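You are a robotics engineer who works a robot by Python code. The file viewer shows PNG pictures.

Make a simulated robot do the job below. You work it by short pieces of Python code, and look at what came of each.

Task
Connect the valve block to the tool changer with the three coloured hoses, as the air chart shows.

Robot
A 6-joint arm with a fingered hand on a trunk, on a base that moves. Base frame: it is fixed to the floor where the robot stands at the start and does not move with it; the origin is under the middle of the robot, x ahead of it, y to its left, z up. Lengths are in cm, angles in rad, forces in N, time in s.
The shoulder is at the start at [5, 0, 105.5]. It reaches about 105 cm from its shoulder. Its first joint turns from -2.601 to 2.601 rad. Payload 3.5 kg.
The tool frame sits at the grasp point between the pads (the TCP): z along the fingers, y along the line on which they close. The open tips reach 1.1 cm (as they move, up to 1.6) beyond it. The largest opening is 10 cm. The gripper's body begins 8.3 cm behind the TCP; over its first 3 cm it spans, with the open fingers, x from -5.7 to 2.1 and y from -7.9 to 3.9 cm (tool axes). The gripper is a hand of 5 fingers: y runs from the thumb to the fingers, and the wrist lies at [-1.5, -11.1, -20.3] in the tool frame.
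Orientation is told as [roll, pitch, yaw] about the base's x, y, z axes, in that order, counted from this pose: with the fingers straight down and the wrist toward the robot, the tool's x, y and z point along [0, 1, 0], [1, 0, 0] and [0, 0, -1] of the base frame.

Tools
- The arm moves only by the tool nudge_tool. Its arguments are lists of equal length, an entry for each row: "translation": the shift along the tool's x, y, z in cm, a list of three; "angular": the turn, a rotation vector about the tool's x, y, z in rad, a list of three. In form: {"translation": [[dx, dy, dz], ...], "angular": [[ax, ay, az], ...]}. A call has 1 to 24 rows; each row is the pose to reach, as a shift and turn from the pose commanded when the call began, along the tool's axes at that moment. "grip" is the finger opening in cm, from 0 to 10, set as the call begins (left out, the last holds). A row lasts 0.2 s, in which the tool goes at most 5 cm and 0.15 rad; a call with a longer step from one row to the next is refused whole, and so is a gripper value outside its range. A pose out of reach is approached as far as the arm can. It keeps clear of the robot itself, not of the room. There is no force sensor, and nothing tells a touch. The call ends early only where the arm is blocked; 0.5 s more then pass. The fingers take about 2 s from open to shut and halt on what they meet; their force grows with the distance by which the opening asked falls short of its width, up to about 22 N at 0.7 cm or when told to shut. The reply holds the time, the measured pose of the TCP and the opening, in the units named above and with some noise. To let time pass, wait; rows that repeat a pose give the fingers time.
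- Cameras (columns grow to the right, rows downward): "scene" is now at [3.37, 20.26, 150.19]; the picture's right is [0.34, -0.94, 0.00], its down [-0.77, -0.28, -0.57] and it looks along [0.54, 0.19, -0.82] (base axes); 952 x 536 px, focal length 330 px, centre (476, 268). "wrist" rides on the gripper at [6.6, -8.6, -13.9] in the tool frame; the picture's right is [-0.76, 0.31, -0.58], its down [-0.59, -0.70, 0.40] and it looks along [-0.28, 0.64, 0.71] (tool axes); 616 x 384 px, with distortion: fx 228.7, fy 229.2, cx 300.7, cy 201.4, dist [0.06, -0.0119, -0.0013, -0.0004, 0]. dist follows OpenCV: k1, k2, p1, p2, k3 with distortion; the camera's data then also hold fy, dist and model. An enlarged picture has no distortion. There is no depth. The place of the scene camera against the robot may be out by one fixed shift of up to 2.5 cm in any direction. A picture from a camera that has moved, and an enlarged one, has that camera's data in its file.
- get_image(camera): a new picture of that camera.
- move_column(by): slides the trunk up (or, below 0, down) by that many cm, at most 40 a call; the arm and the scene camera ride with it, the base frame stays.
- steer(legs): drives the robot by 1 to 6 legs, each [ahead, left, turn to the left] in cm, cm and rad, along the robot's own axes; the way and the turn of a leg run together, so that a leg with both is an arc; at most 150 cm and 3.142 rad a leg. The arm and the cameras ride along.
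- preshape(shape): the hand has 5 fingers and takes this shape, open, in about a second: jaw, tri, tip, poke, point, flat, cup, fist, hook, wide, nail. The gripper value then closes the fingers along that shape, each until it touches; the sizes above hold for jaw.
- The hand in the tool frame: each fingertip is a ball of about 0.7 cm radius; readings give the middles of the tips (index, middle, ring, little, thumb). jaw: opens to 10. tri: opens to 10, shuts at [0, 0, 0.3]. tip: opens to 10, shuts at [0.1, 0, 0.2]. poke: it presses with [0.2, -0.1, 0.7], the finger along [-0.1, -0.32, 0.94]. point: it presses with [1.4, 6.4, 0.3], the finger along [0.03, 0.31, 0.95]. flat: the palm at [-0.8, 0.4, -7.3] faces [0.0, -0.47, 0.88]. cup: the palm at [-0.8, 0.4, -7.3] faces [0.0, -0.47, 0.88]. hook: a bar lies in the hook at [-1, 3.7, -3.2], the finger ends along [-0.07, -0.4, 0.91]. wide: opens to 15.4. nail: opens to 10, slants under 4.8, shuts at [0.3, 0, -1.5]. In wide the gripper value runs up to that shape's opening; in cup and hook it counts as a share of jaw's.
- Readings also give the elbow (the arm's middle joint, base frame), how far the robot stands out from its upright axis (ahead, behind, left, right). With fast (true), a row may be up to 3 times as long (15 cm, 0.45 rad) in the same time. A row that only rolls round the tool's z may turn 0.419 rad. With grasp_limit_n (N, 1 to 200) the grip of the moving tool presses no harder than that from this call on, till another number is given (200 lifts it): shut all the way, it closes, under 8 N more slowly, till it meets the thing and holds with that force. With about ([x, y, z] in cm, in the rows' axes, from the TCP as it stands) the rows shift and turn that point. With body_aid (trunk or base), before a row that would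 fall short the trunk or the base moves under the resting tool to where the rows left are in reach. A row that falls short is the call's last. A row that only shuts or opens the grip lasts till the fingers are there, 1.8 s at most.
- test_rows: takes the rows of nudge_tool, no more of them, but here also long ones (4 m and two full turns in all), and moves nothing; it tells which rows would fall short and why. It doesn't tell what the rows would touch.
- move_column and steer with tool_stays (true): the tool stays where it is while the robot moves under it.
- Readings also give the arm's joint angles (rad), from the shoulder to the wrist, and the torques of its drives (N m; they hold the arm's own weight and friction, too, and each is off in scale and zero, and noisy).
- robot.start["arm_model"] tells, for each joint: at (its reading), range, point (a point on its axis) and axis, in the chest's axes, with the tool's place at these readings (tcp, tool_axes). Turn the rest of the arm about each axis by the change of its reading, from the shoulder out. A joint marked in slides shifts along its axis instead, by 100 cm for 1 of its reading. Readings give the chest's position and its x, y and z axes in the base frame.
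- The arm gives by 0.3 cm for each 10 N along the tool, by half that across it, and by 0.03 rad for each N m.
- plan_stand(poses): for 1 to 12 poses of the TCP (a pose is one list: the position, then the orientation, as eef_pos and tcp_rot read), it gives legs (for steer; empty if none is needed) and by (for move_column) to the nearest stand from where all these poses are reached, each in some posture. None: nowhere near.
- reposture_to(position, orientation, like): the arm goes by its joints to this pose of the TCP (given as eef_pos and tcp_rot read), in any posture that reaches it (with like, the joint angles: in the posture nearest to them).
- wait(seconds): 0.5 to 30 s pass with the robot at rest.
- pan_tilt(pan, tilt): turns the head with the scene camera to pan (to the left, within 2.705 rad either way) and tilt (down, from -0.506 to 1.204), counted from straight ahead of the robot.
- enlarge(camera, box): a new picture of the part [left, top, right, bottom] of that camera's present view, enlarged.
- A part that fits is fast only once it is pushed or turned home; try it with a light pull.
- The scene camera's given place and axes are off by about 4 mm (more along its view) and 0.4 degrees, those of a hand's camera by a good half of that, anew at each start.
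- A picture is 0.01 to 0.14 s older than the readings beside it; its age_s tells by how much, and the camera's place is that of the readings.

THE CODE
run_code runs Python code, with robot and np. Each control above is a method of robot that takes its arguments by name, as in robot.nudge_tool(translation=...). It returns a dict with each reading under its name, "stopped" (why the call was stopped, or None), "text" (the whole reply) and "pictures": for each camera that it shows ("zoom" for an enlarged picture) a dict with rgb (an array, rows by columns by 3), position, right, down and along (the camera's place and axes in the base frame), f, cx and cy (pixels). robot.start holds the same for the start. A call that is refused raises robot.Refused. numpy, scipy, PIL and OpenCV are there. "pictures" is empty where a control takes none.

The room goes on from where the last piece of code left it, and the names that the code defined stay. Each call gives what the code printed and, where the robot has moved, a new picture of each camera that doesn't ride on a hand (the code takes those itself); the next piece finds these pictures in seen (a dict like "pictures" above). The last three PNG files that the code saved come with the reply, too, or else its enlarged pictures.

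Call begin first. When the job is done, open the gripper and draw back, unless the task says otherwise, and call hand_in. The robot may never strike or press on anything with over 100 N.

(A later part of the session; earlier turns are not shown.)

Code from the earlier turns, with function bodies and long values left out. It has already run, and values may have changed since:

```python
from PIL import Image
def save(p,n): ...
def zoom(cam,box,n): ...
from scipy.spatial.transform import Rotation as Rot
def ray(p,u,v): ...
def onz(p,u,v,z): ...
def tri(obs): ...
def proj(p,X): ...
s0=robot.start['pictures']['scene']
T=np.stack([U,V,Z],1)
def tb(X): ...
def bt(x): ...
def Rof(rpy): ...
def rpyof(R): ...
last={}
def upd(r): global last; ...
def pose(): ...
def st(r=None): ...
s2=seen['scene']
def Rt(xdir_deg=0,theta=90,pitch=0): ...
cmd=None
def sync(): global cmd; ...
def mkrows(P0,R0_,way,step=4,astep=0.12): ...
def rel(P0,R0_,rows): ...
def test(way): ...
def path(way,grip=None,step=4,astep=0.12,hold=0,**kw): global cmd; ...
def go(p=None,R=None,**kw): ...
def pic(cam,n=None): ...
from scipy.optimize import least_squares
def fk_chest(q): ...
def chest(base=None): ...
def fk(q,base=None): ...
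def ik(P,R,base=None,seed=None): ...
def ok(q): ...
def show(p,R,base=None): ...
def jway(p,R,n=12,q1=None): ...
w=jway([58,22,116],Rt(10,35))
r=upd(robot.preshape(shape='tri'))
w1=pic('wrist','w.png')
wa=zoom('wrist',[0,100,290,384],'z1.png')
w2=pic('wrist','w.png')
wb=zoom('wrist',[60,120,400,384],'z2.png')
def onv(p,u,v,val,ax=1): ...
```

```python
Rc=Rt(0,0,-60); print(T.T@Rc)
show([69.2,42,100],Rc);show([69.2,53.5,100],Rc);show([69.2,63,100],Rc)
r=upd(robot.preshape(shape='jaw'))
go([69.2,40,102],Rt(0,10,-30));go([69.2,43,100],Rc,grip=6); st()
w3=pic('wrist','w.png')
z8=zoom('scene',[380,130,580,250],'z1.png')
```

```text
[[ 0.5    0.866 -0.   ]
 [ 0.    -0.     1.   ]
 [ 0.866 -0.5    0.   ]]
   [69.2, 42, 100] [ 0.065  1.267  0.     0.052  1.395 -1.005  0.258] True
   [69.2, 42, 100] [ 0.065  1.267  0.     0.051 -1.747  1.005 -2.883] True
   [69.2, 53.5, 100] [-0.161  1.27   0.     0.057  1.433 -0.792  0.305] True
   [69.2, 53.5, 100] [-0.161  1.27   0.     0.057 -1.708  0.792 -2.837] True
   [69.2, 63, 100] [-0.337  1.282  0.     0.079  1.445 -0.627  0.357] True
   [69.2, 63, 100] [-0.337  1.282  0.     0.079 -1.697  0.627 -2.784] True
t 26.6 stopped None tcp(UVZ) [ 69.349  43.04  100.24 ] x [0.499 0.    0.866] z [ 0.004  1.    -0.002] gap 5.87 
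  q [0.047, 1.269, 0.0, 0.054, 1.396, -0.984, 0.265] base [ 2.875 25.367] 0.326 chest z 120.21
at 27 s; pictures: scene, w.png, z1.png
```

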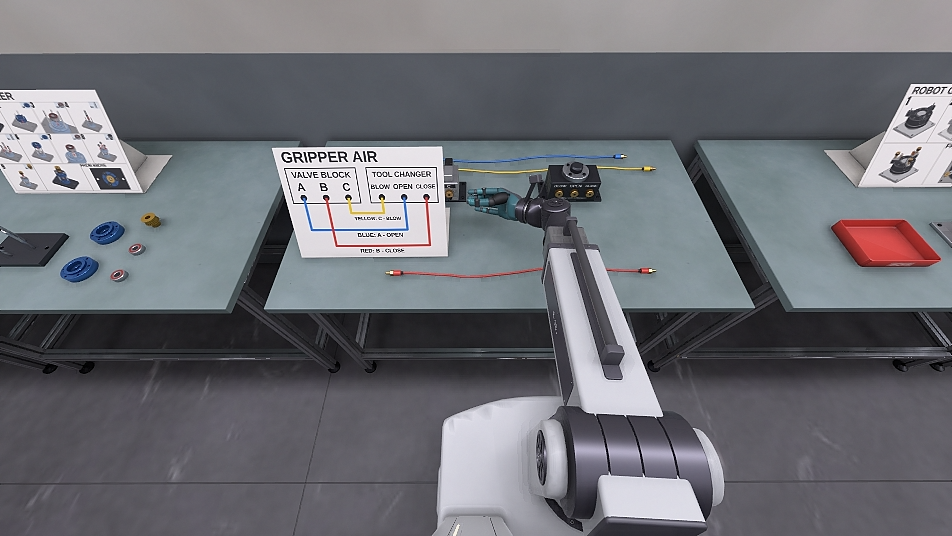

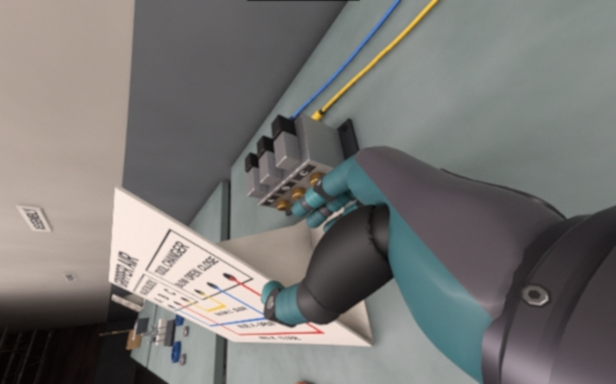

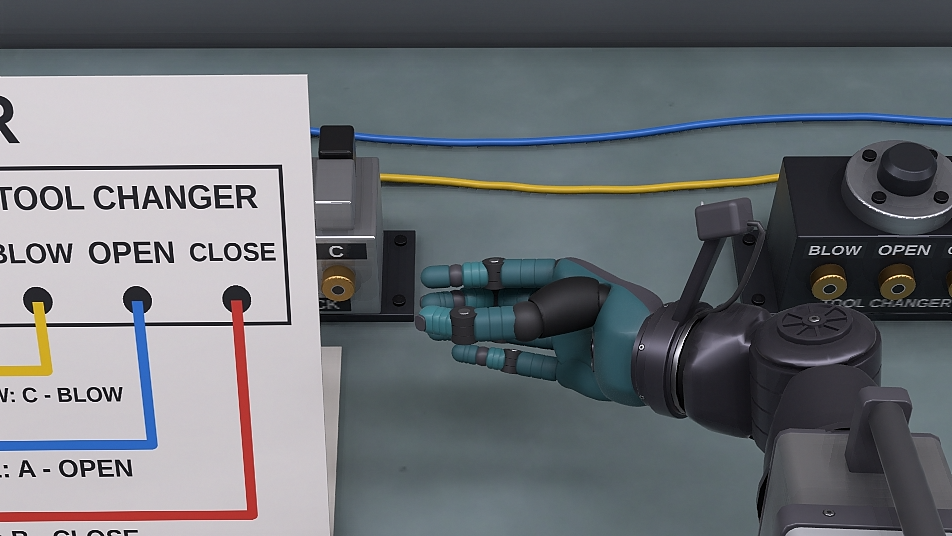

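```python
def tool(X):
    P,R=pose(); return R.T@(np.asarray(X)-P)
for uv in [(116,187),(370,346)]:
    for vv in (50.0,50.4):
        x=onv(w3,*uv,vv); print(x,tool(bt(x)))
X,e=tri([(w3,116,187),(s0,327,108),(s2,443,147)]);print(tb(X),e)
X,e=tri([(w3,371,345),(w1,263,251),(w2,301,265)]);print(tb(X),e,tool(X))
print(last['fingertips'],last['joint torques'])
```

```text
[ 75.209  50.    111.512] [12.694 -0.583  6.953]
[ 75.406  50.4   111.537] [12.815 -0.427  7.354]
[60.47  50.    86.172] [-16.62   -0.695   6.962]
[60.383 50.4   85.709] [-17.065  -0.541   7.362]
[ 75.986  50.727 112.011] [0.58, 0.34, 0.25]
[60.287 51.493 84.063] [0.14, 0.16, 0.23] [-18.538   0.193   8.459]
[[0.59, 3.53, 0.4], [-1.1, 3.59, 0.25], [-2.77, 3.8, 0.12], [-4.21, 3.94, -1.41], [-0.06, -3.33, 0.26]] [-0.07, 13.04, -0.33, -7.88, 0.98, -0.25, -0.17]
at 27 s; pictures: none, as the robot has not moved
```

```python
go([68.95,54,100.15],Rc,step=2.5); st()
z8=zoom('scene',[260,130,500,290],'z1.png')
tq0=last['joint torques']
go(grip=0,grasp_limit_n=8,hold=8); st(); print(last['fingertips'],tq0,last['joint torques'])
z9=zoom('scene',[260,130,500,290],'z2.png')
w3=pic('wrist','w.png')
```

```text
t 28.7 stopped None tcp(UVZ) [ 69.019  53.713 100.29 ] x [0.5   0.003 0.866] z [ 0.005  1.    -0.006] gap 5.95 
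  q [-0.164, 1.272, 0.0, 0.054, 1.428, -0.785, 0.312] base [ 2.875 25.367] 0.326 chest z 120.17
t 33.3 stopped None tcp(UVZ) [ 69.013  53.726 100.29 ] x [0.496 0.004 0.868] z [ 0.001  1.    -0.005] gap 0.0 
  q [-0.164, 1.272, 0.0, 0.056, 1.431, -0.785, 0.309] base [ 2.875 25.367] 0.326 chest z 120.17
[[0.59, 0.52, 0.23], [-1.11, 0.64, 0.31], [-2.68, 0.5, 0.1], [-4.31, 0.51, -1.21], [0.09, -0.83, 0.31]] [-0.26, 13.14, -1.05, -7.84, 0.94, -0.24, -0.18] [-0.25, 13.44, -0.51, -7.24, 0.92, 0.06, -0.07]
at 33 s; pictures: scene, z1.png, z2.png, w.png
```

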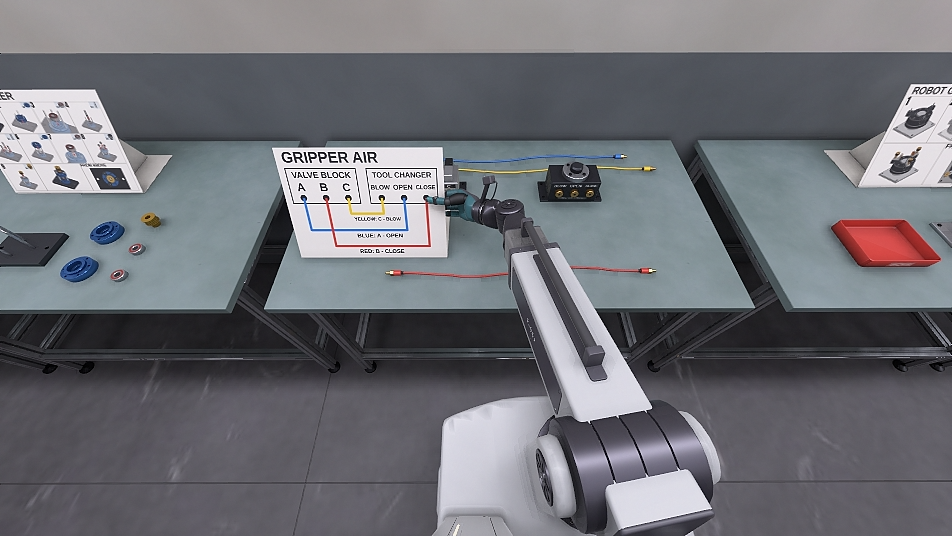

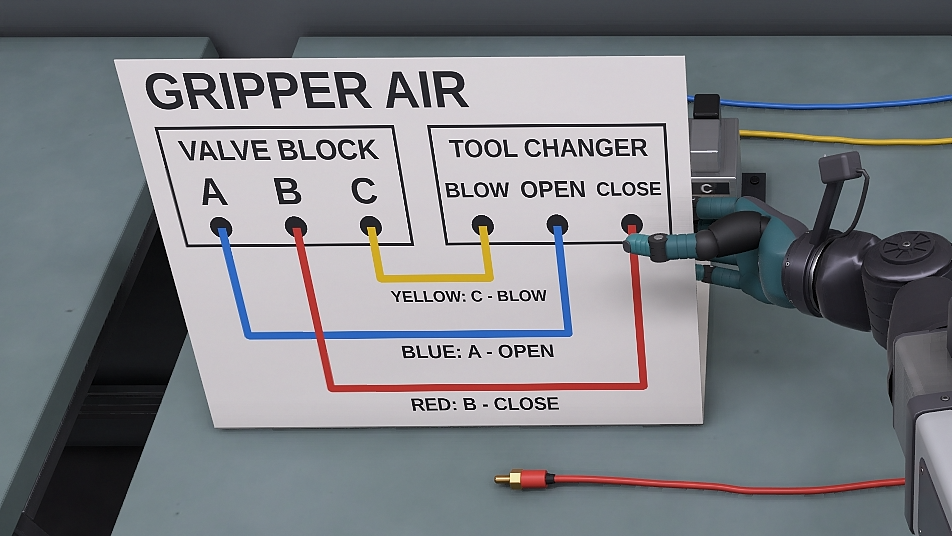

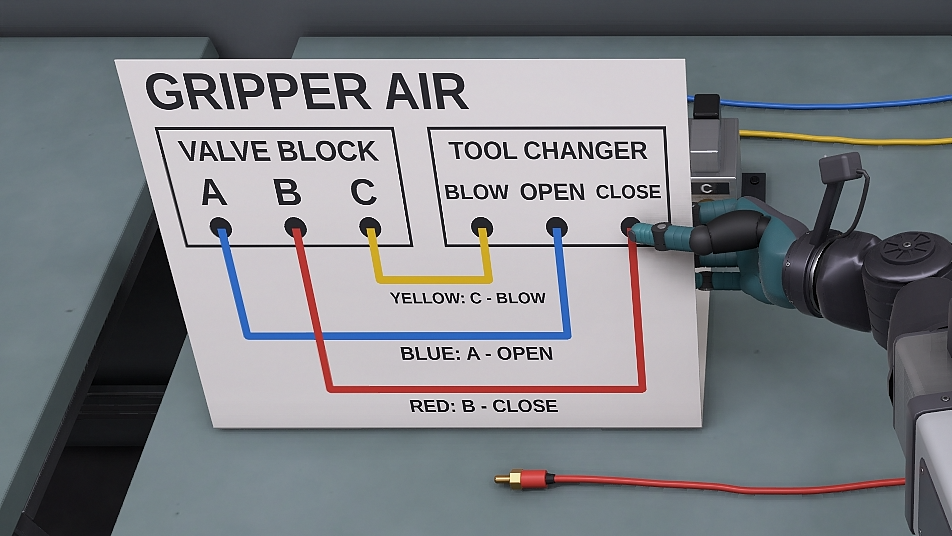

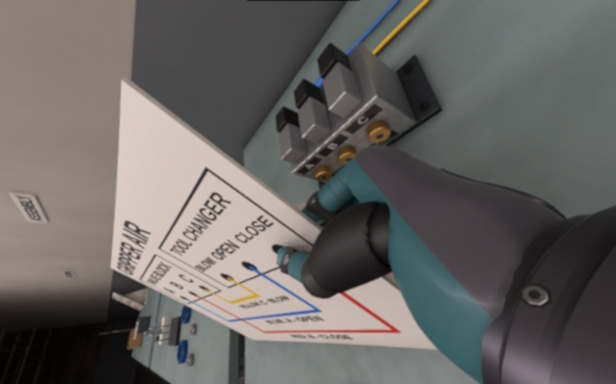

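```python
go([68.95,56,100.15],Rc,step=0.4,grip=0,grasp_limit_n=18); st(); print(last['fingertips'],last['joint torques'])
z9=zoom('scene',[240,130,480,290],'z2.png')
```

```text
t 34.7 stopped None tcp(UVZ) [ 69.128  55.727 100.24 ] x [0.495 0.    0.869] z [ 0.004  1.    -0.002] gap 0.07 
  q [-0.202, 1.276, 0.0, 0.059, 1.436, -0.75, 0.316] base [ 2.875 25.367] 0.326 chest z 120.17
[[0.47, 0.47, 0.09], [-1.11, 0.45, 0.29], [-2.87, 0.54, 0.14], [-4.33, 0.58, -1.15], [0.0, -0.73, 0.28]] [-0.54, 13.65, -0.69, -6.98, 0.76, -0.1, -0.08]
at 35 s; pictures: scene, z2.png
```

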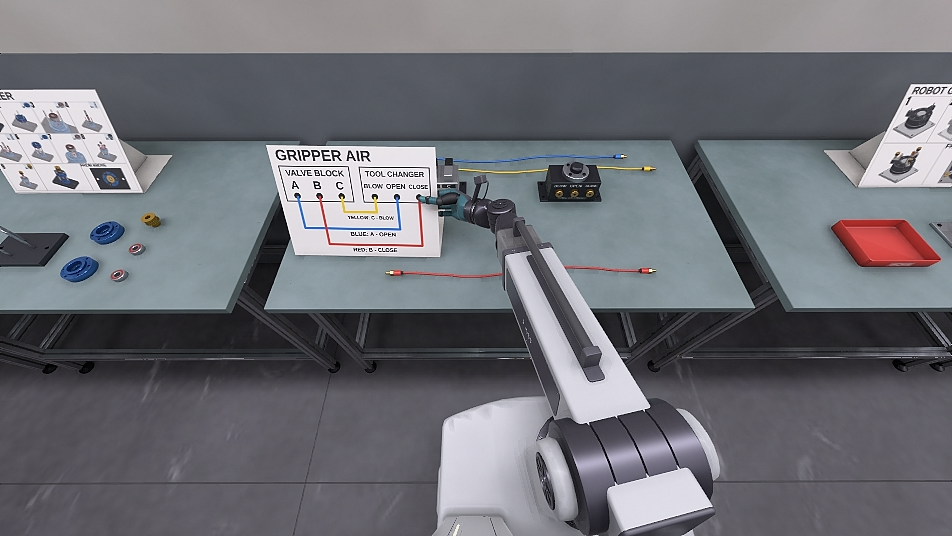

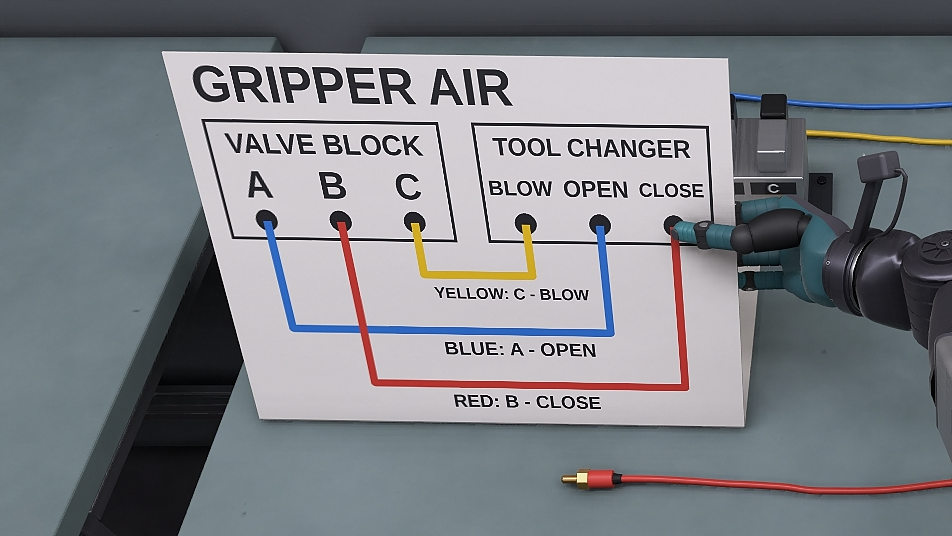

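```python
go([69.1,60,100.15],Rc,step=0.6); st(); print(last['joint torques'])
z9=zoom('scene',[220,130,480,290],'z2.png')
```

```text
t 36.4 stopped None tcp(UVZ) [ 69.336  59.915 100.37 ] x [0.497 0.002 0.868] z [ 0.005  1.    -0.005] gap 0.07 
  q [-0.276, 1.283, 0.0, 0.07, 1.436, -0.679, 0.344] base [ 2.875 25.367] 0.326 chest z 120.17
[-0.43, 13.74, -0.59, -7.46, 0.78, -0.13, -0.09]
at 36 s; pictures: scene, z2.png
```

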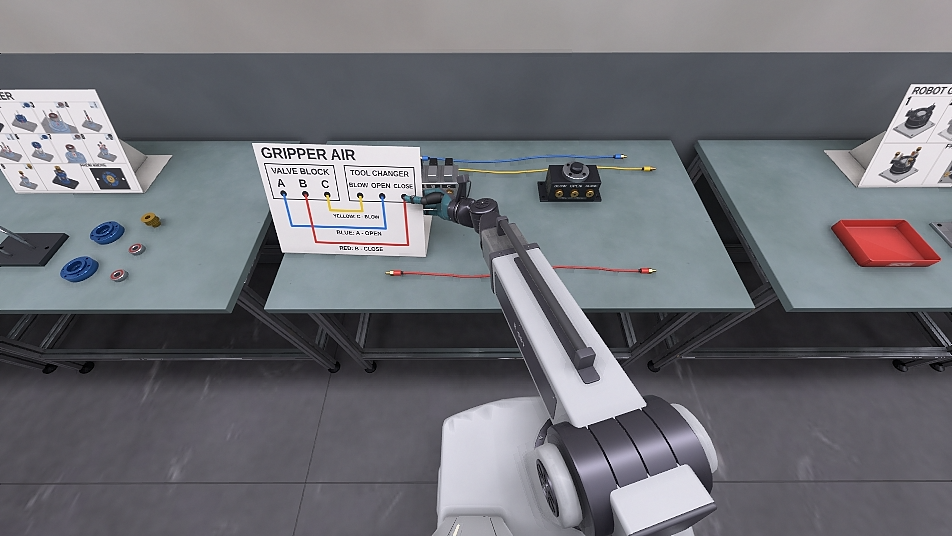

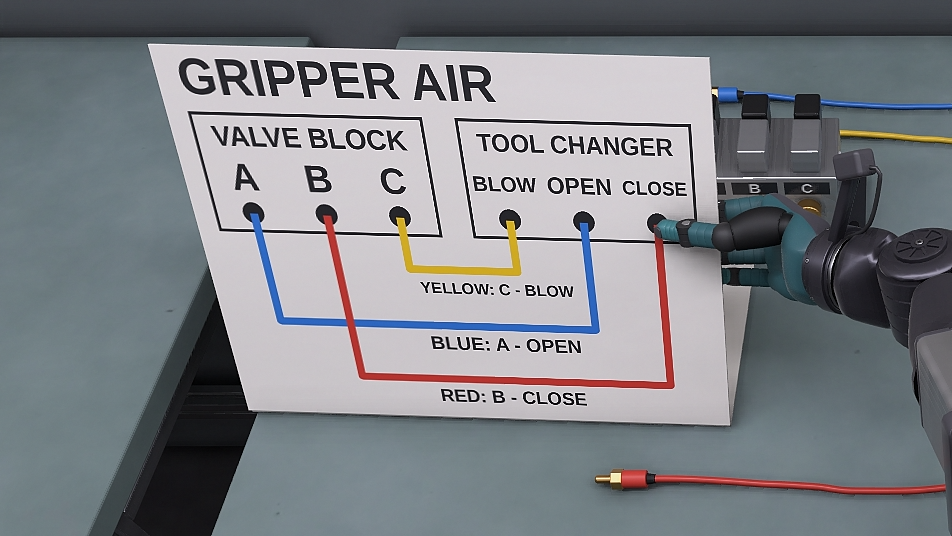

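```python
print('neigh',tb(onz(s2,232,312,86)),tb(onz(s2,304,140,86)))
go([69.0,65.8,100.0],Rc,step=0.6); st(); print(last['joint torques'])
go(grip=4,hold=4)
z9=zoom('scene',[200,130,480,290],'z2.png')
w3=pic('wrist','w.png')
```

```text
neigh [ 43.646 105.97   86.   ] [114.703 107.261  86.   ]
t 38.8 stopped None tcp(UVZ) [ 69.136  65.565 100.23 ] x [0.495 0.001 0.869] z [ 0.003  1.    -0.003] gap 0.0 
  q [-0.379, 1.288, 0.0, 0.087, 1.443, -0.583, 0.374] base [ 2.875 25.367] 0.326 chest z 120.17
[-1.32, 10.36, -0.33, -4.67, -0.07, -0.13, -0.18]
at 41 s; pictures: scene, z2.png, w.png
```

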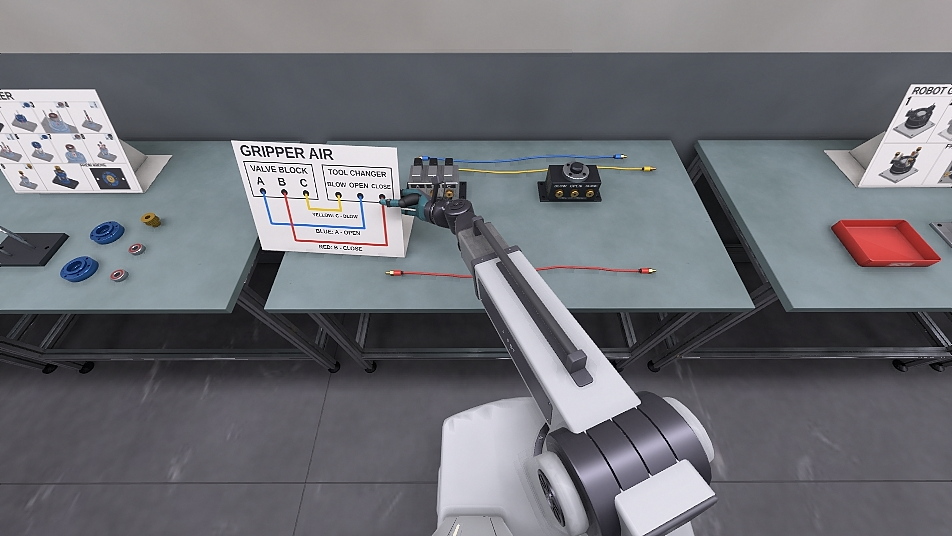

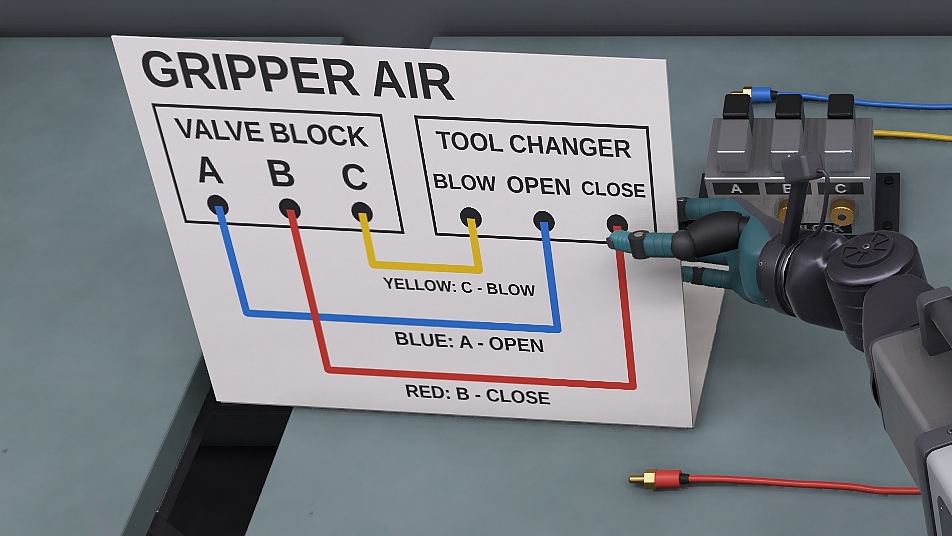

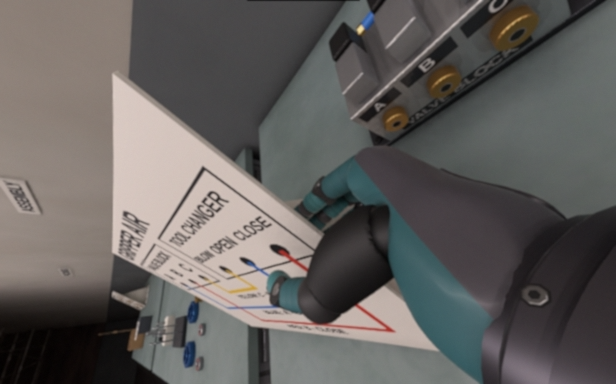

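```python
import time
go([69,54,100],Rc,step=2)
views=[]
def shot(box=None):
    upd(robot.wait(seconds=0.5))
    p=pic('wrist'); p['P'],p['R']=pose(); return p
views.append(shot())
for p,R in [([68,50,98],Rt(-10,25,-25)),([70,52,97],Rt(0,45,0)),([66,44,99],Rt(20,50,-10)),([68,42,101],Rt(50,70,0))]:
    print([ (q.round(2),ok(q)) for q in ik(bt(p),R) if q[5]<0])
```

```text
[(array([-0.26,  1.45,  0.  ,  0.02,  0.35, -0.89,  1.76]), True)]
[(array([-0.33,  1.56,  0.  ,  0.16,  0.13, -1.51,  1.89]), True)]
[(array([-0.23,  1.59,  0.  ,  0.08,  0.07, -1.42,  1.44]), True)]
[(array([-0.31,  1.63,  0.  ,  0.11, -0.25, -1.47,  1.01]), True)]
at 43 s; pictures: scene
```

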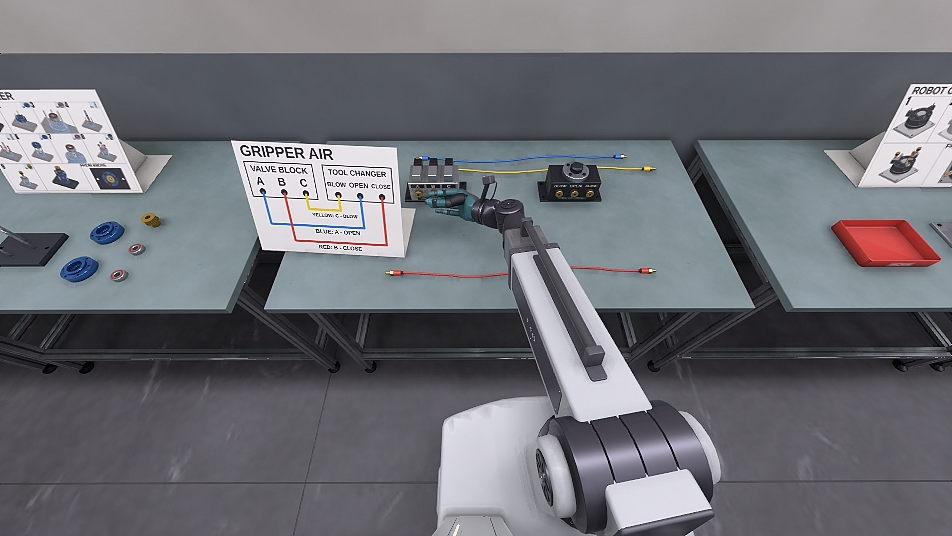

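```python
def zat(cam,X,half,n=None):
    p=pic(cam);u,v=proj(p,X);H,W=p['rgb'].shape[:2];hh=half*H/W
    u=min(max(u,half),W-half);v=min(max(v,hh),H-hh)
    z=robot.enlarge(camera=cam,box=[int(round(u-half)),int(round(v-hh)),int(round(u+half)),int(round(v+hh))])['pictures']['zoom']
    z=dict(z);z['P'],z['R']=pose();z['cam']=cam
    if n: save(z,n)
    return z
def mont(ims,n,cols=2):
    ims=[np.asarray(i['rgb'] if isinstance(i,dict) else i) for i in ims]
    h=max(i.shape[0] for i in ims);w=max(i.shape[1] for i in ims)
    rows=(len(ims)+cols-1)//cols;M=np.zeros((rows*h,cols*w,3),np.uint8)
    for k,i in enumerate(ims): M[k//cols*h:k//cols*h+i.shape[0],k%cols*w:k%cols*w+i.shape[1]]=i
    Image.fromarray(M).save(n)
def settle(): upd(robot.wait(seconds=0.5))
PB=bt([81.2,55,89.5])
cal=[];settle();cal.append(zat('wrist',PB,100))
for p,R in [([68,50,98],Rt(-10,25,-25)),([68,52,95],Rt(0,45,0)),([66,44,96],Rt(20,50,-10)),([68,42,98],Rt(50,70,0)),([62,50,95],Rt(-20,45,-10))]:
    go(p,R);settle();cal.append(zat('wrist',PB,100))
mont(cal,'m.png')
```

```text
at 55 s; pictures: scene, m.png
```

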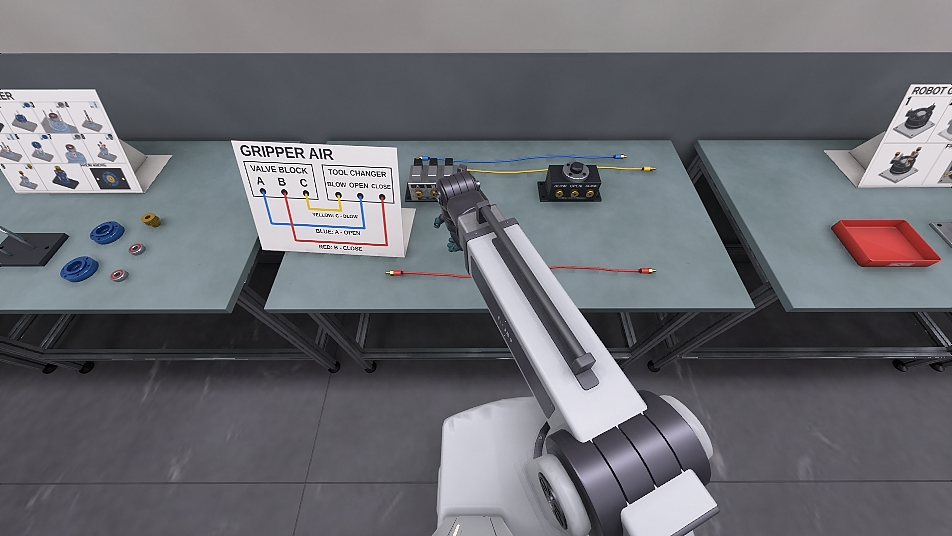

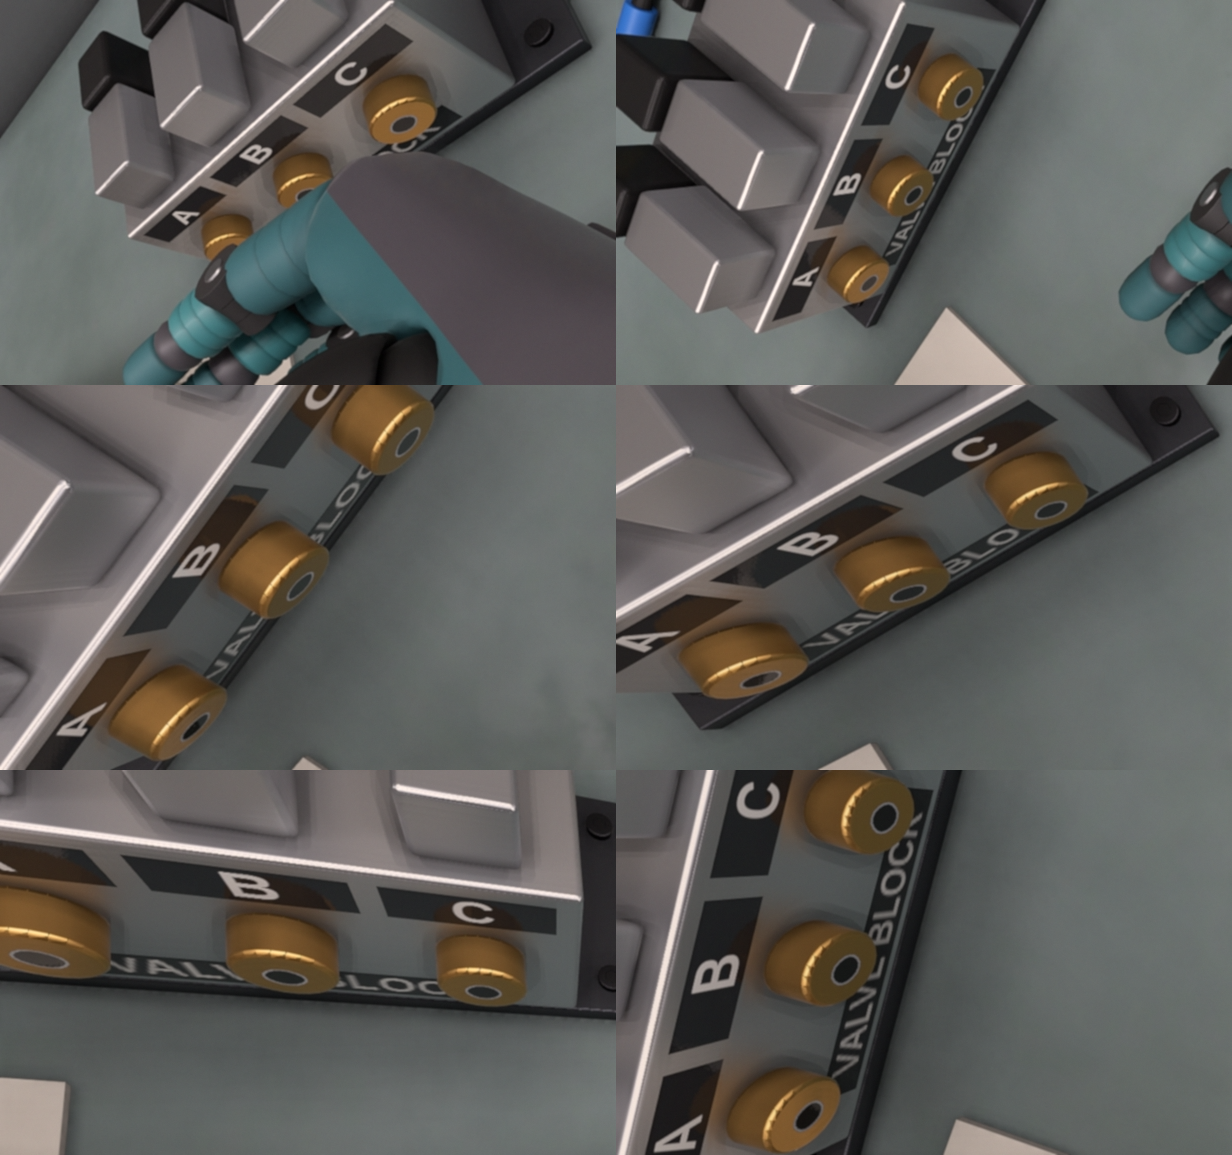

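```python
from scipy import ndimage as ndi
def hole(p,u,v):
    im=p['rgb'].astype(float);m=(im[...,0]-im[...,2])<0.30*im[...,0].clip(40)
    lab,n=ndi.label(m);l=lab[int(v),int(u)]
    if l==0: return None
    mm=ndi.binary_fill_holes(lab==l)
    if mm.sum()>4000: return None
    yy,xx=np.nonzero(mm);return xx.mean()+.5,yy.mean()+.5,int(mm.sum())
cl={(0,'C'):(403,124),(1,'C'):(963-616,96),(1,'B'):(912-616,194),(1,'A'):(869-616,283),(2,'C'):(407,442-384),(2,'B'):(300,586-384),(2,'A'):(196,725-384),
(3,'C'):(1050-616,510-384),(3,'B'):(907-616,593-384),(3,'A'):(762-616,679-384),(4,'A'):(40,959-768),(4,'B'):(285,977-768),(4,'C'):(483,992-768),(5,'C'):(884-616,817-768),(5,'B'):(846-616,969-768),(5,'A'):(808-616,1115-768)}
obs=[]
for (i,n),uv in cl.items():
    h=hole(cal[i],*uv);print(i,n,uv,h)
    obs.append((cal[i],n,h[:2] if h else uv))
for n in 'ABC':
    X,e=tri([(p,*uv) for p,m,uv in obs if m==n]);print(n,tb(X),e)
for p in cal: print(p['R'].T@(p['position']-p['P']),p['R'].T@p['along'])
```

```text
0 C (403, 124) (np.float64(403.65060240963857), np.float64(124.42771084337349), 332)
1 C (347, 96) (np.float64(347.482332155477), np.float64(97.07950530035336), 283)
1 B (296, 194) (np.float64(297.6818181818182), np.float64(195.74380165289256), 242)
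1 A (253, 283) (np.float64(253.41194968553458), np.float64(283.3867924528302), 159)
2 C (407, 58) (np.float64(407.9580498866213), np.float64(57.20068027210884), 441)
2 B (300, 202) (np.float64(300.38761467889907), np.float64(201.32798165137615), 436)
2 A (196, 341) (np.float64(195.5106100795756), np.float64(341.92970822281166), 377)
3 C (434, 126) (np.float64(434.88812785388126), np.float64(125.30365296803653), 438)
3 B (291, 209) (np.float64(292.2413793103448), np.float64(208.5625), 464)
3 A (146, 295) (np.float64(144.75837320574163), np.float64(294.71531100478467), 418)
4 A (40, 191) (np.float64(39.501367989056085), np.float64(189.2564979480164), 731)
4 B (285, 209) (np.float64(284.9316163410302), np.float64(207.54440497335702), 563)
4 C (483, 224) (np.float64(483.5305882352941), np.float64(222.36117647058825), 425)
5 C (268, 49) (np.float64(268.6412429378531), np.float64(48.13559322033898), 708)
5 B (230, 201) (np.float64(229.8476968796434), np.float64(199.99034175334324), 673)
5 A (192, 347) (np.float64(192.38070175438597), np.float64(346.2315789473684), 570)
A [80.781 59.655 90.018] [0.16, 0.12, 0.12, 0.19, 0.06]
B [80.818 55.001 89.95 ] [0.17, 0.12, 0.12, 0.2, 0.07]
C [80.884 50.314 89.84 ] [0.07, 0.18, 0.1, 0.14, 0.22, 0.09]
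[  6.614  -8.666 -13.94 ] [-0.282  0.64   0.714]
[  6.624  -8.566 -13.961] [-0.283  0.641  0.714]
[  6.549  -8.7   -13.939] [-0.285  0.642  0.712]
[  6.414  -8.853 -13.755] [-0.284  0.641  0.713]
[  6.495  -8.652 -13.745] [-0.284  0.642  0.712]
[  6.604  -8.651 -13.812] [-0.284  0.642  0.712]
at 55 s; pictures: none, as the robot has not moved
```

```python
def Cm(p): return np.stack([p['right'],p['down'],p['along']],1)
def corr(p,e):
    C=Cm(p);q=dict(p);q['position']=np.array(p['position'])+C@e[:3];C2=C@Rot.from_rotvec(e[3:6]).as_matrix()
    q['right'],q['down'],q['along']=C2.T;return q
def ba(obs,names,X0,e0=None):
    def f(x):
        e=x[:6];res=[]
        for p,n,uv in obs:
            X=x[6+3*names.index(n):][:3];q=corr(p,e);o,d=ray(q,*uv);v=X-o
            res+=list((v-d*(v@d))/0.05)
        return np.r_[res,e[:3]/0.3,e[3:]/0.005]
    o=least_squares(f,np.r_[np.zeros(6) if e0 is None else e0,np.ravel(X0)])
    cov=np.linalg.inv(o.jac.T@o.jac);sd=np.sqrt(np.diag(cov))
    print('e',o.x[:6],'sd',sd[:6]);print('res',(np.linalg.norm(o.fun[:-6].reshape(-1,3),axis=1)*0.05).round(2))
    out={}
    for i,n in enumerate(names): out[n]=o.x[6+3*i:9+3*i];print(n,tb(out[n]),sd[6+3*i:9+3*i])
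    return o.x[:6],out
ew,ports=ba(obs,['A','B','C'],[PB]*3)
```

```text
e [ 0.114 -0.179  0.008 -0.004  0.003  0.009] sd [0.102 0.092 0.067 0.003 0.004 0.002]
res [0.04 0.07 0.04 0.03 0.02 0.02 0.02 0.06 0.07 0.06 0.03 0.02 0.02 0.02
 0.02 0.03]
A [80.959 59.521 89.724] [0.065 0.111 0.159]
B [80.95  54.813 89.668] [0.072 0.082 0.153]
C [80.927 50.083 89.629] [0.077 0.056 0.132]
at 55 s; pictures: none, as the robot has not moved
```

```python
print('bar',tb(onz(s2,470,353,15)),tb(onz(s2,370,372,0)))
go([66,40,108],Rt(30,70,0))
upd(robot.preshape(shape='tri'))
for g in (4,3,2,1.4,0):
    go(grip=g,hold=6); print(g,last['finger_gap'],last['fingertips'])
go(grip=3.5,hold=4)
zz=zat('scene',cmd[0],60,'z1.png')
show([102.3,58.5,86.4],Rt(90,90),(12,30,0,118))
show([100,45,106],Rt(90,90),(12,30,0,118))
```

```text
bar [56.344 45.019 15.   ] [51.719 94.464  0.   ]
4 3.99 [[0.93, 2.81, 0.39], [-0.93, 2.74, 0.36], [-2.4, -1.71, -4.08], [-3.37, -1.56, -4.79], [0.14, -2.73, 0.26]]
3 2.77 [[0.96, 2.17, 0.39], [-0.97, 2.19, 0.45], [-2.4, -1.71, -4.08], [-3.33, -1.46, -4.97], [-0.01, -2.29, 0.2]]
2 2.14 [[0.9, 1.67, 0.42], [-0.87, 1.73, 0.23], [-2.4, -1.71, -4.08], [-3.36, -1.57, -4.89], [0.02, -1.84, 0.31]]
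1.4 1.64 [[0.97, 1.43, 0.25], [-0.89, 1.37, 0.37], [-2.4, -1.71, -4.08], [-3.35, -1.52, -4.88], [-0.03, -1.54, 0.28]]
0 0.0 [[0.84, 0.45, 0.09], [-0.96, 0.07, 0.33], [-2.25, -1.95, -5.11], [-3.25, -1.86, -6.08], [-0.05, -0.13, 0.18]]
   [102.3, 58.5, 86.4] [-0.352  1.429  0.     0.316 -0.287 -0.833  0.48 ] True
   [102.3, 58.5, 86.4] [-0.352  1.429  0.     0.316  2.855  0.833 -2.662] True
   [100, 45, 106] [-0.189  1.685  0.     0.255 -0.133 -1.05   0.217] True
   [100, 45, 106] [-0.189  1.685  0.     0.255  3.009  1.05  -2.925] False
at 71 s; pictures: scene, z1.png
```

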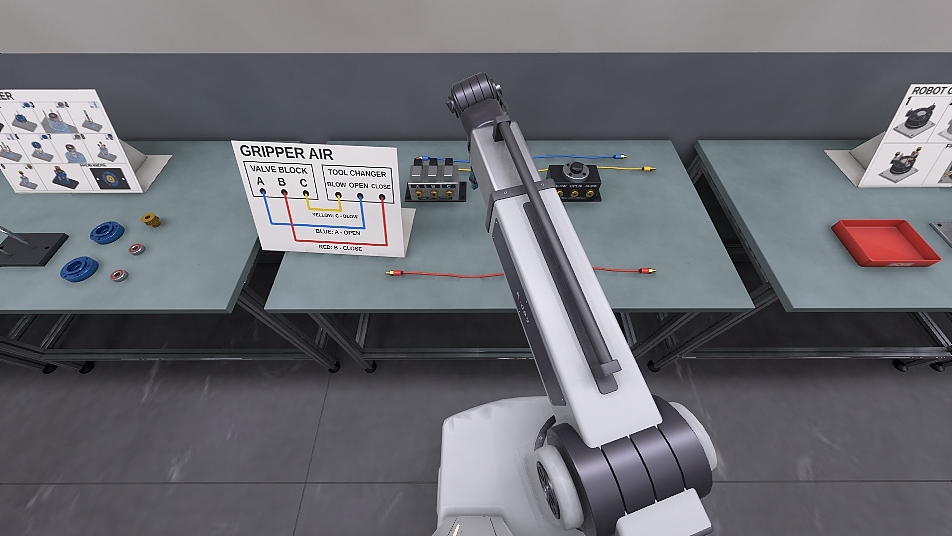

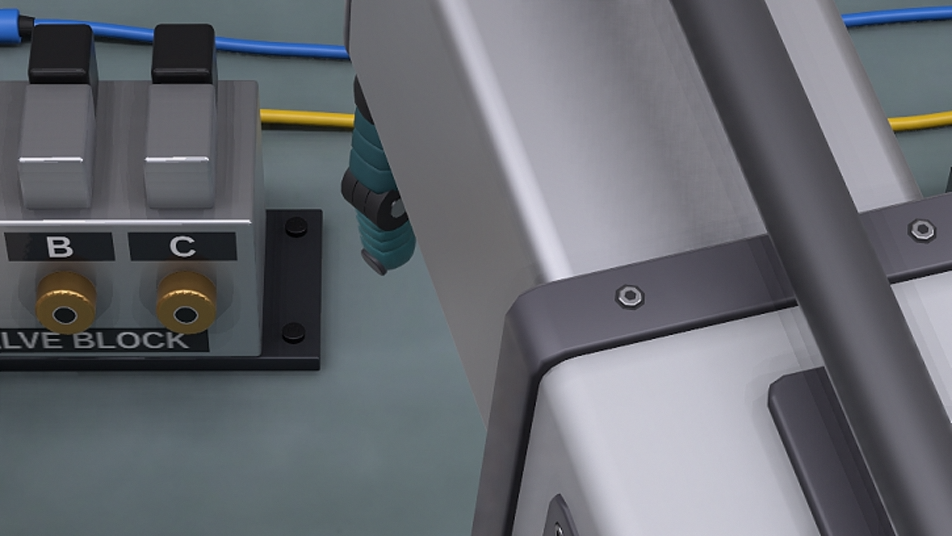

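```python
def drive(u,v,h=0,**kw):
    x,y,hd=last['robot x, y, heading'];cur=tb([x,y,0]);d=bt([u-cur[0],v-cur[1],0])
    c,s=np.cos(hd),np.sin(hd)
    r=upd(robot.steer(legs=[[float(c*d[0]+s*d[1]),float(-s*d[0]+c*d[1]),h]],**kw));settle();sync();st()
drive(12,29)
go([88,40,106],Rt(80,90));go([101,45,100],Rt(90,90));settle();st()
PL=bt([102.3,59,86.2])
b1=zat('wrist',PL,60)
pw=pic('wrist','w.png')
go([102,55,95],Rt(90,90));settle();st()
b2=zat('wrist',PL,60)
mont([b1,b2],'m.png')
```

```text
t 73.2 stopped None tcp(UVZ) [ 75.211  43.707 108.09 ] x [0.868 0.497 0.001] z [-0.17   0.299 -0.939] gap 3.38 
  q [-0.298, 1.756, 0.0, 0.105, -0.29, -1.682, 1.304] base [12.329 29.052] 0.328 chest z 120.22
t 77.0 stopped None tcp(UVZ) [101.038  44.86  100.19 ] x [-0.003  1.     0.002] z [ 0.003  0.002 -1.   ] gap 3.37 
  q [-0.195, 1.574, 0.0, 0.262, -0.141, -0.939, 0.239] base [12.317 29.046] 0.328 chest z 120.23
t 78.5 stopped None tcp(UVZ) [102.078  55.085  95.26 ] x [-0.002  1.     0.002] z [ 0.003  0.002 -1.   ] gap 3.37 
  q [-0.323, 1.51, 0.0, 0.298, -0.243, -0.901, 0.412] base [12.317 29.046] 0.328 chest z 120.35
at 78 s; pictures: scene, w.png, m.png
```

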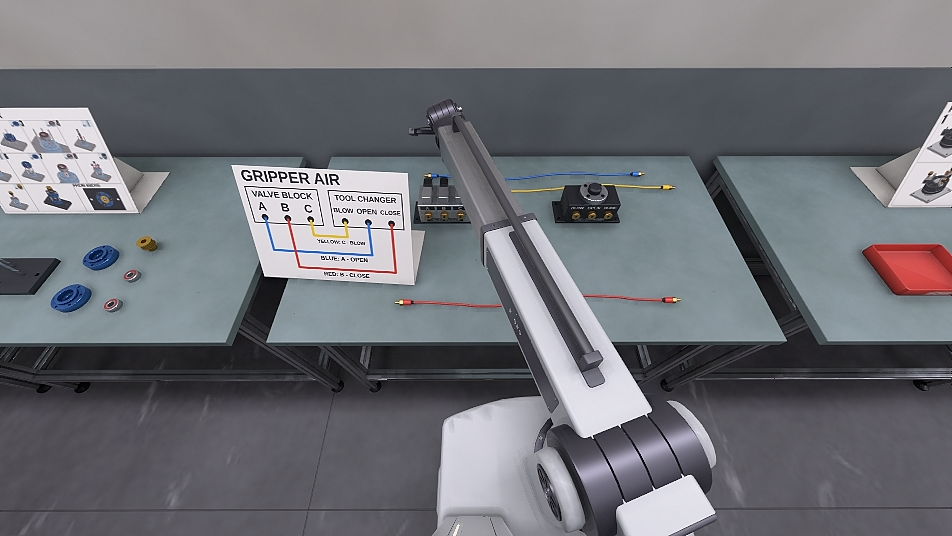

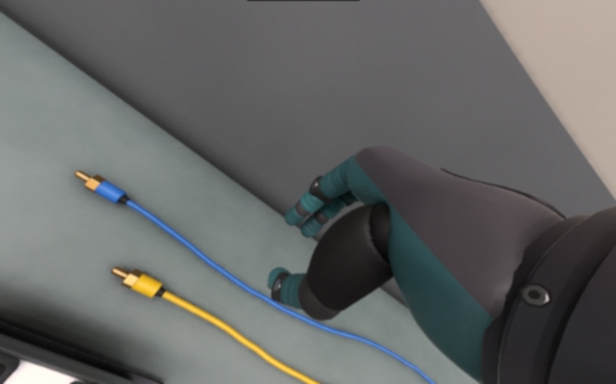

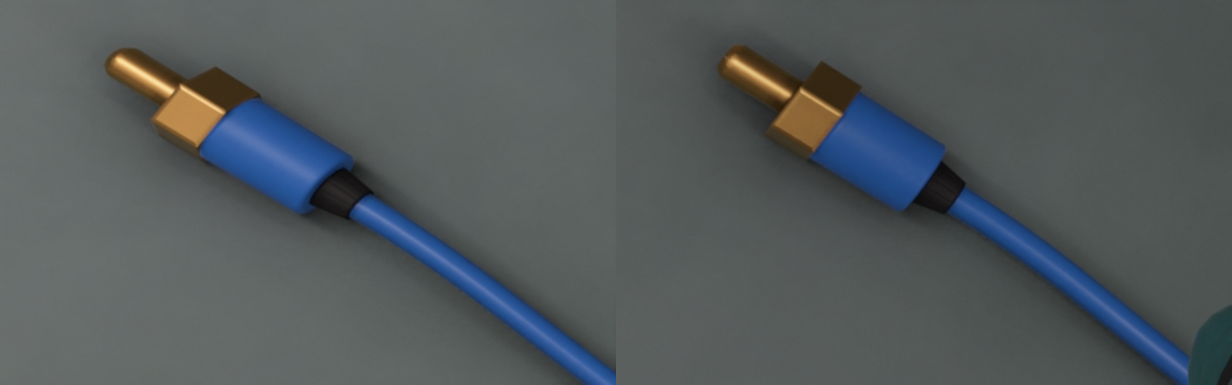

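```python
cw=lambda p: corr(p,ew)
for n,a,b in [('tipball',(122,65),(119,62)),('bootend',(362,207),(341,201)),('hexridgeF',(184,87),(186,86)),('hexridgeR',(226,112),(225,117)),('hexcornerU',(217,67),(206,62)),('hexcornerD',(152,121),(151,133))]:
    X,e=tri([(cw(b1),*a),(cw(b2),*b)]);print(n,tb(X),e)
for uv in [(122,65),(113,62),(175,95),(230,128),(330,187),(362,207)]: print(tb(onz(cw(b1),*uv,86.0)))
print('yel',tb(onz(cw(pw),112,269,86)),tb(onz(cw(pw),165,295,86)))
print(tb(b2['position']))
```

```text
tipball [103.064  63.035  85.786] [0.06, 0.06]
bootend [103.044  58.184  85.784] [0.1, 0.1]
hexridgeF [103.093  61.826  86.387] [0.06, 0.06]
hexridgeR [102.976  60.943  86.542] [0.12, 0.12]
hexcornerU [103.807  61.808  86.222] [0.1, 0.1]
hexcornerD [102.256  61.816  85.992] [0.15, 0.15]
[103.05   62.964  86.   ]
[103.01  63.1   86.  ]
[103.076  61.967  86.   ]
[103.073  60.879  86.   ]
[103.083  58.839  86.   ]
[103.067  58.149  86.   ]
yel [97.08  54.868 86.   ] [97.014 49.683 86.   ]
[ 93.312  61.681 108.99 ]
at 78 s; pictures: none, as the robot has not moved
```

```python
def avgpose(n=6):
    Ps=[];Rs=[]
    for i in range(n):
        settle();P,R=pose();Ps.append(P);Rs.append(R)
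    return np.mean(Ps,0),Rot.from_matrix(np.array(Rs)).mean().as_matrix(),np.std(Ps,0)
go([103.05,59.9,89.5],Rt(90,90),step=2)
cs=[];ps=[]
for i in range(6):
    settle();p=pic('wrist');cs.append(np.r_[tb(p['position']),p['along']*100]);ps.append(np.r_[tb(pose()[0]),np.array(last['tcp_rot'])*100])
print(np.mean(cs,0),np.std(cs,0));print(np.mean(ps,0),np.std(ps,0))
b3=zat('wrist',bt([103.05,60,86]),90,'z1.png')
pw=pic('wrist','w.png')
zz=zat('scene',bt([95,58,95]),70,'z2.png')
```

```text
[ 94.462  66.456 103.49   70.075  -5.8   -71.11 ] [0.    0.    0.    0.005 0.    0.   ]
[103.226  59.682  89.5     0.3    -0.1    33.3  ] [0.004 0.005 0.    0.    0.    0.   ]
at 83 s; pictures: scene, z1.png, w.png, z2.png
```

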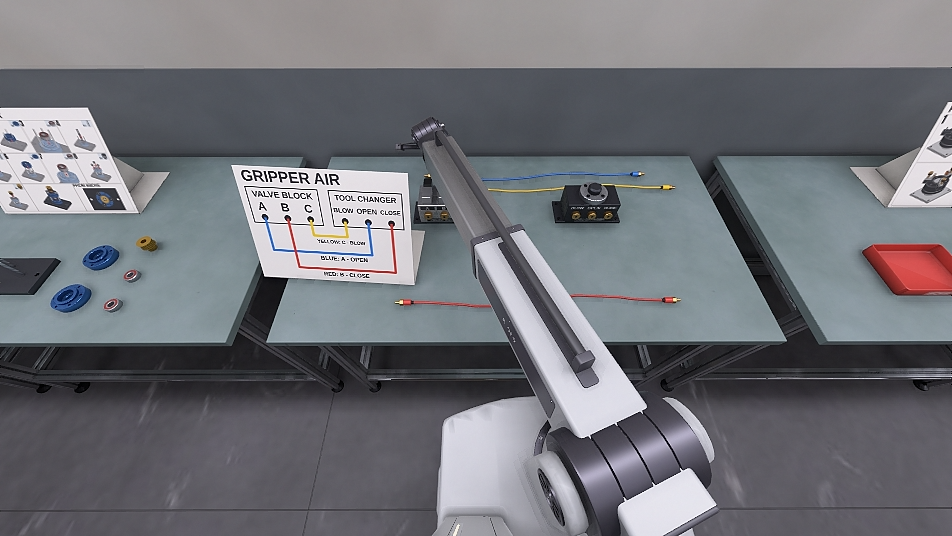

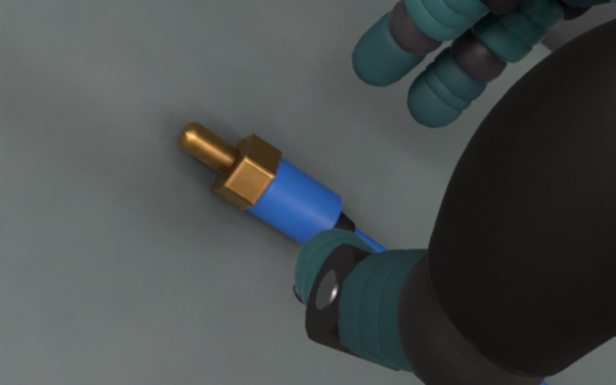

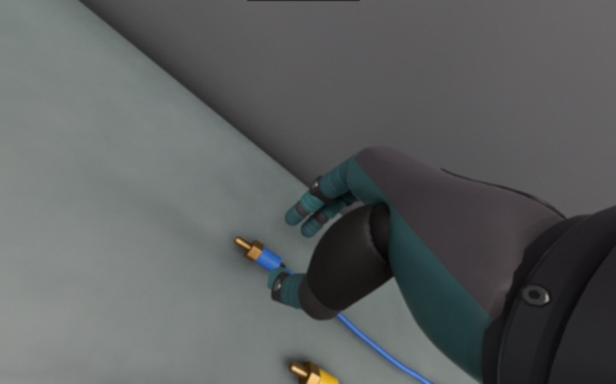

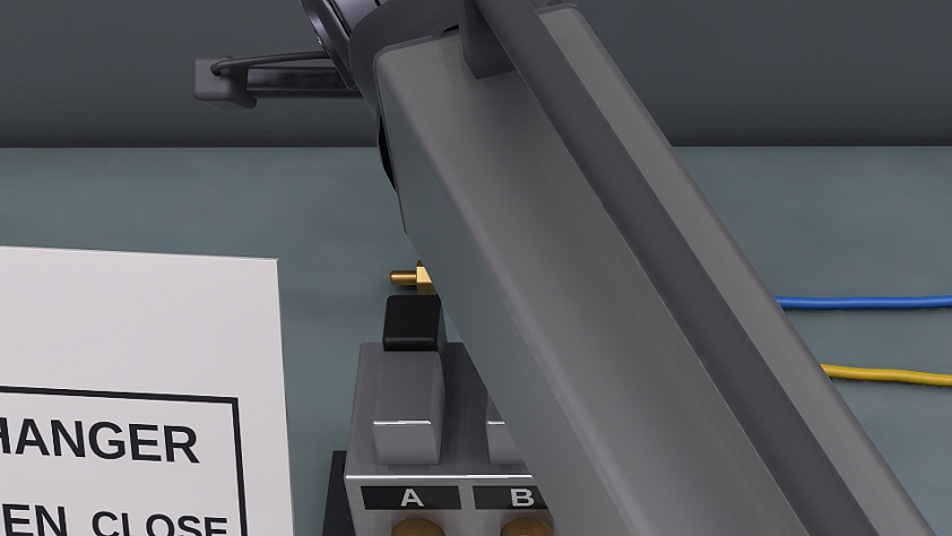

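```python
X,e=tri([(cw(b1),122,65),(cw(b2),119,62),(cw(b3),196,139)]);print(tb(X),e)
coff=np.mean([p['R'].T@(p['position']-p['P']) for p in cal+[b1,b2,b3]],0);print(coff)
Rco=Rot.from_matrix([p['R'].T@Cm(p) for p in cal+[b1,b2,b3]]).mean().as_matrix()
def tp(p=None):
    p=p or pic('wrist');R=Rot.from_matrix(Cm(p)@Rco.T).as_matrix();return np.array(p['position'])-R@coff,R
print(tb(tp()[0]),last['joint torques'])
go([103.0,59.95,86.0],step=0.8);settle();print(tb(tp()[0]),last['joint torques'])
g0=zat('wrist',cmd[0],70)
go(grip=0,grasp_limit_n=200,hold=5);settle();st();print(last['fingertips'],tb(tp()[0]),last['joint torques'])
g1=zat('wrist',cmd[0],70)
mont([g0,g1],'m.png')
```

```text
[103.02   63.007  85.873] [0.07, 0.06, 0.02]
[  6.606  -8.671 -13.856]
[103.189  59.889  89.651] [-0.55, 20.57, -0.71, -3.38, -0.12, 1.1, -0.14]
[103.051  59.917  86.243] [-0.71, 16.3, -0.71, -3.38, -0.07, 0.61, -0.16]
t 87.7 stopped None tcp(UVZ) [102.956  60.027  86.26 ] x [ 0.     1.    -0.003] z [ 0.007 -0.003 -1.   ] gap 0.39 
  q [-0.377, 1.4, 0.0, 0.333, -0.311, -0.808, 0.52] base [12.326 29.043] 0.328 chest z 120.24
[[0.94, 0.95, 0.36], [-0.84, 0.81, 0.35], [-2.33, -1.97, -5.55], [-3.16, -1.74, -6.21], [0.42, -1.5, 0.36]] [103.024  60.019  86.25 ] [-0.77, 15.62, -0.76, -4.17, 0.24, 0.2, -0.13]
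at 88 s; pictures: scene, m.png
```

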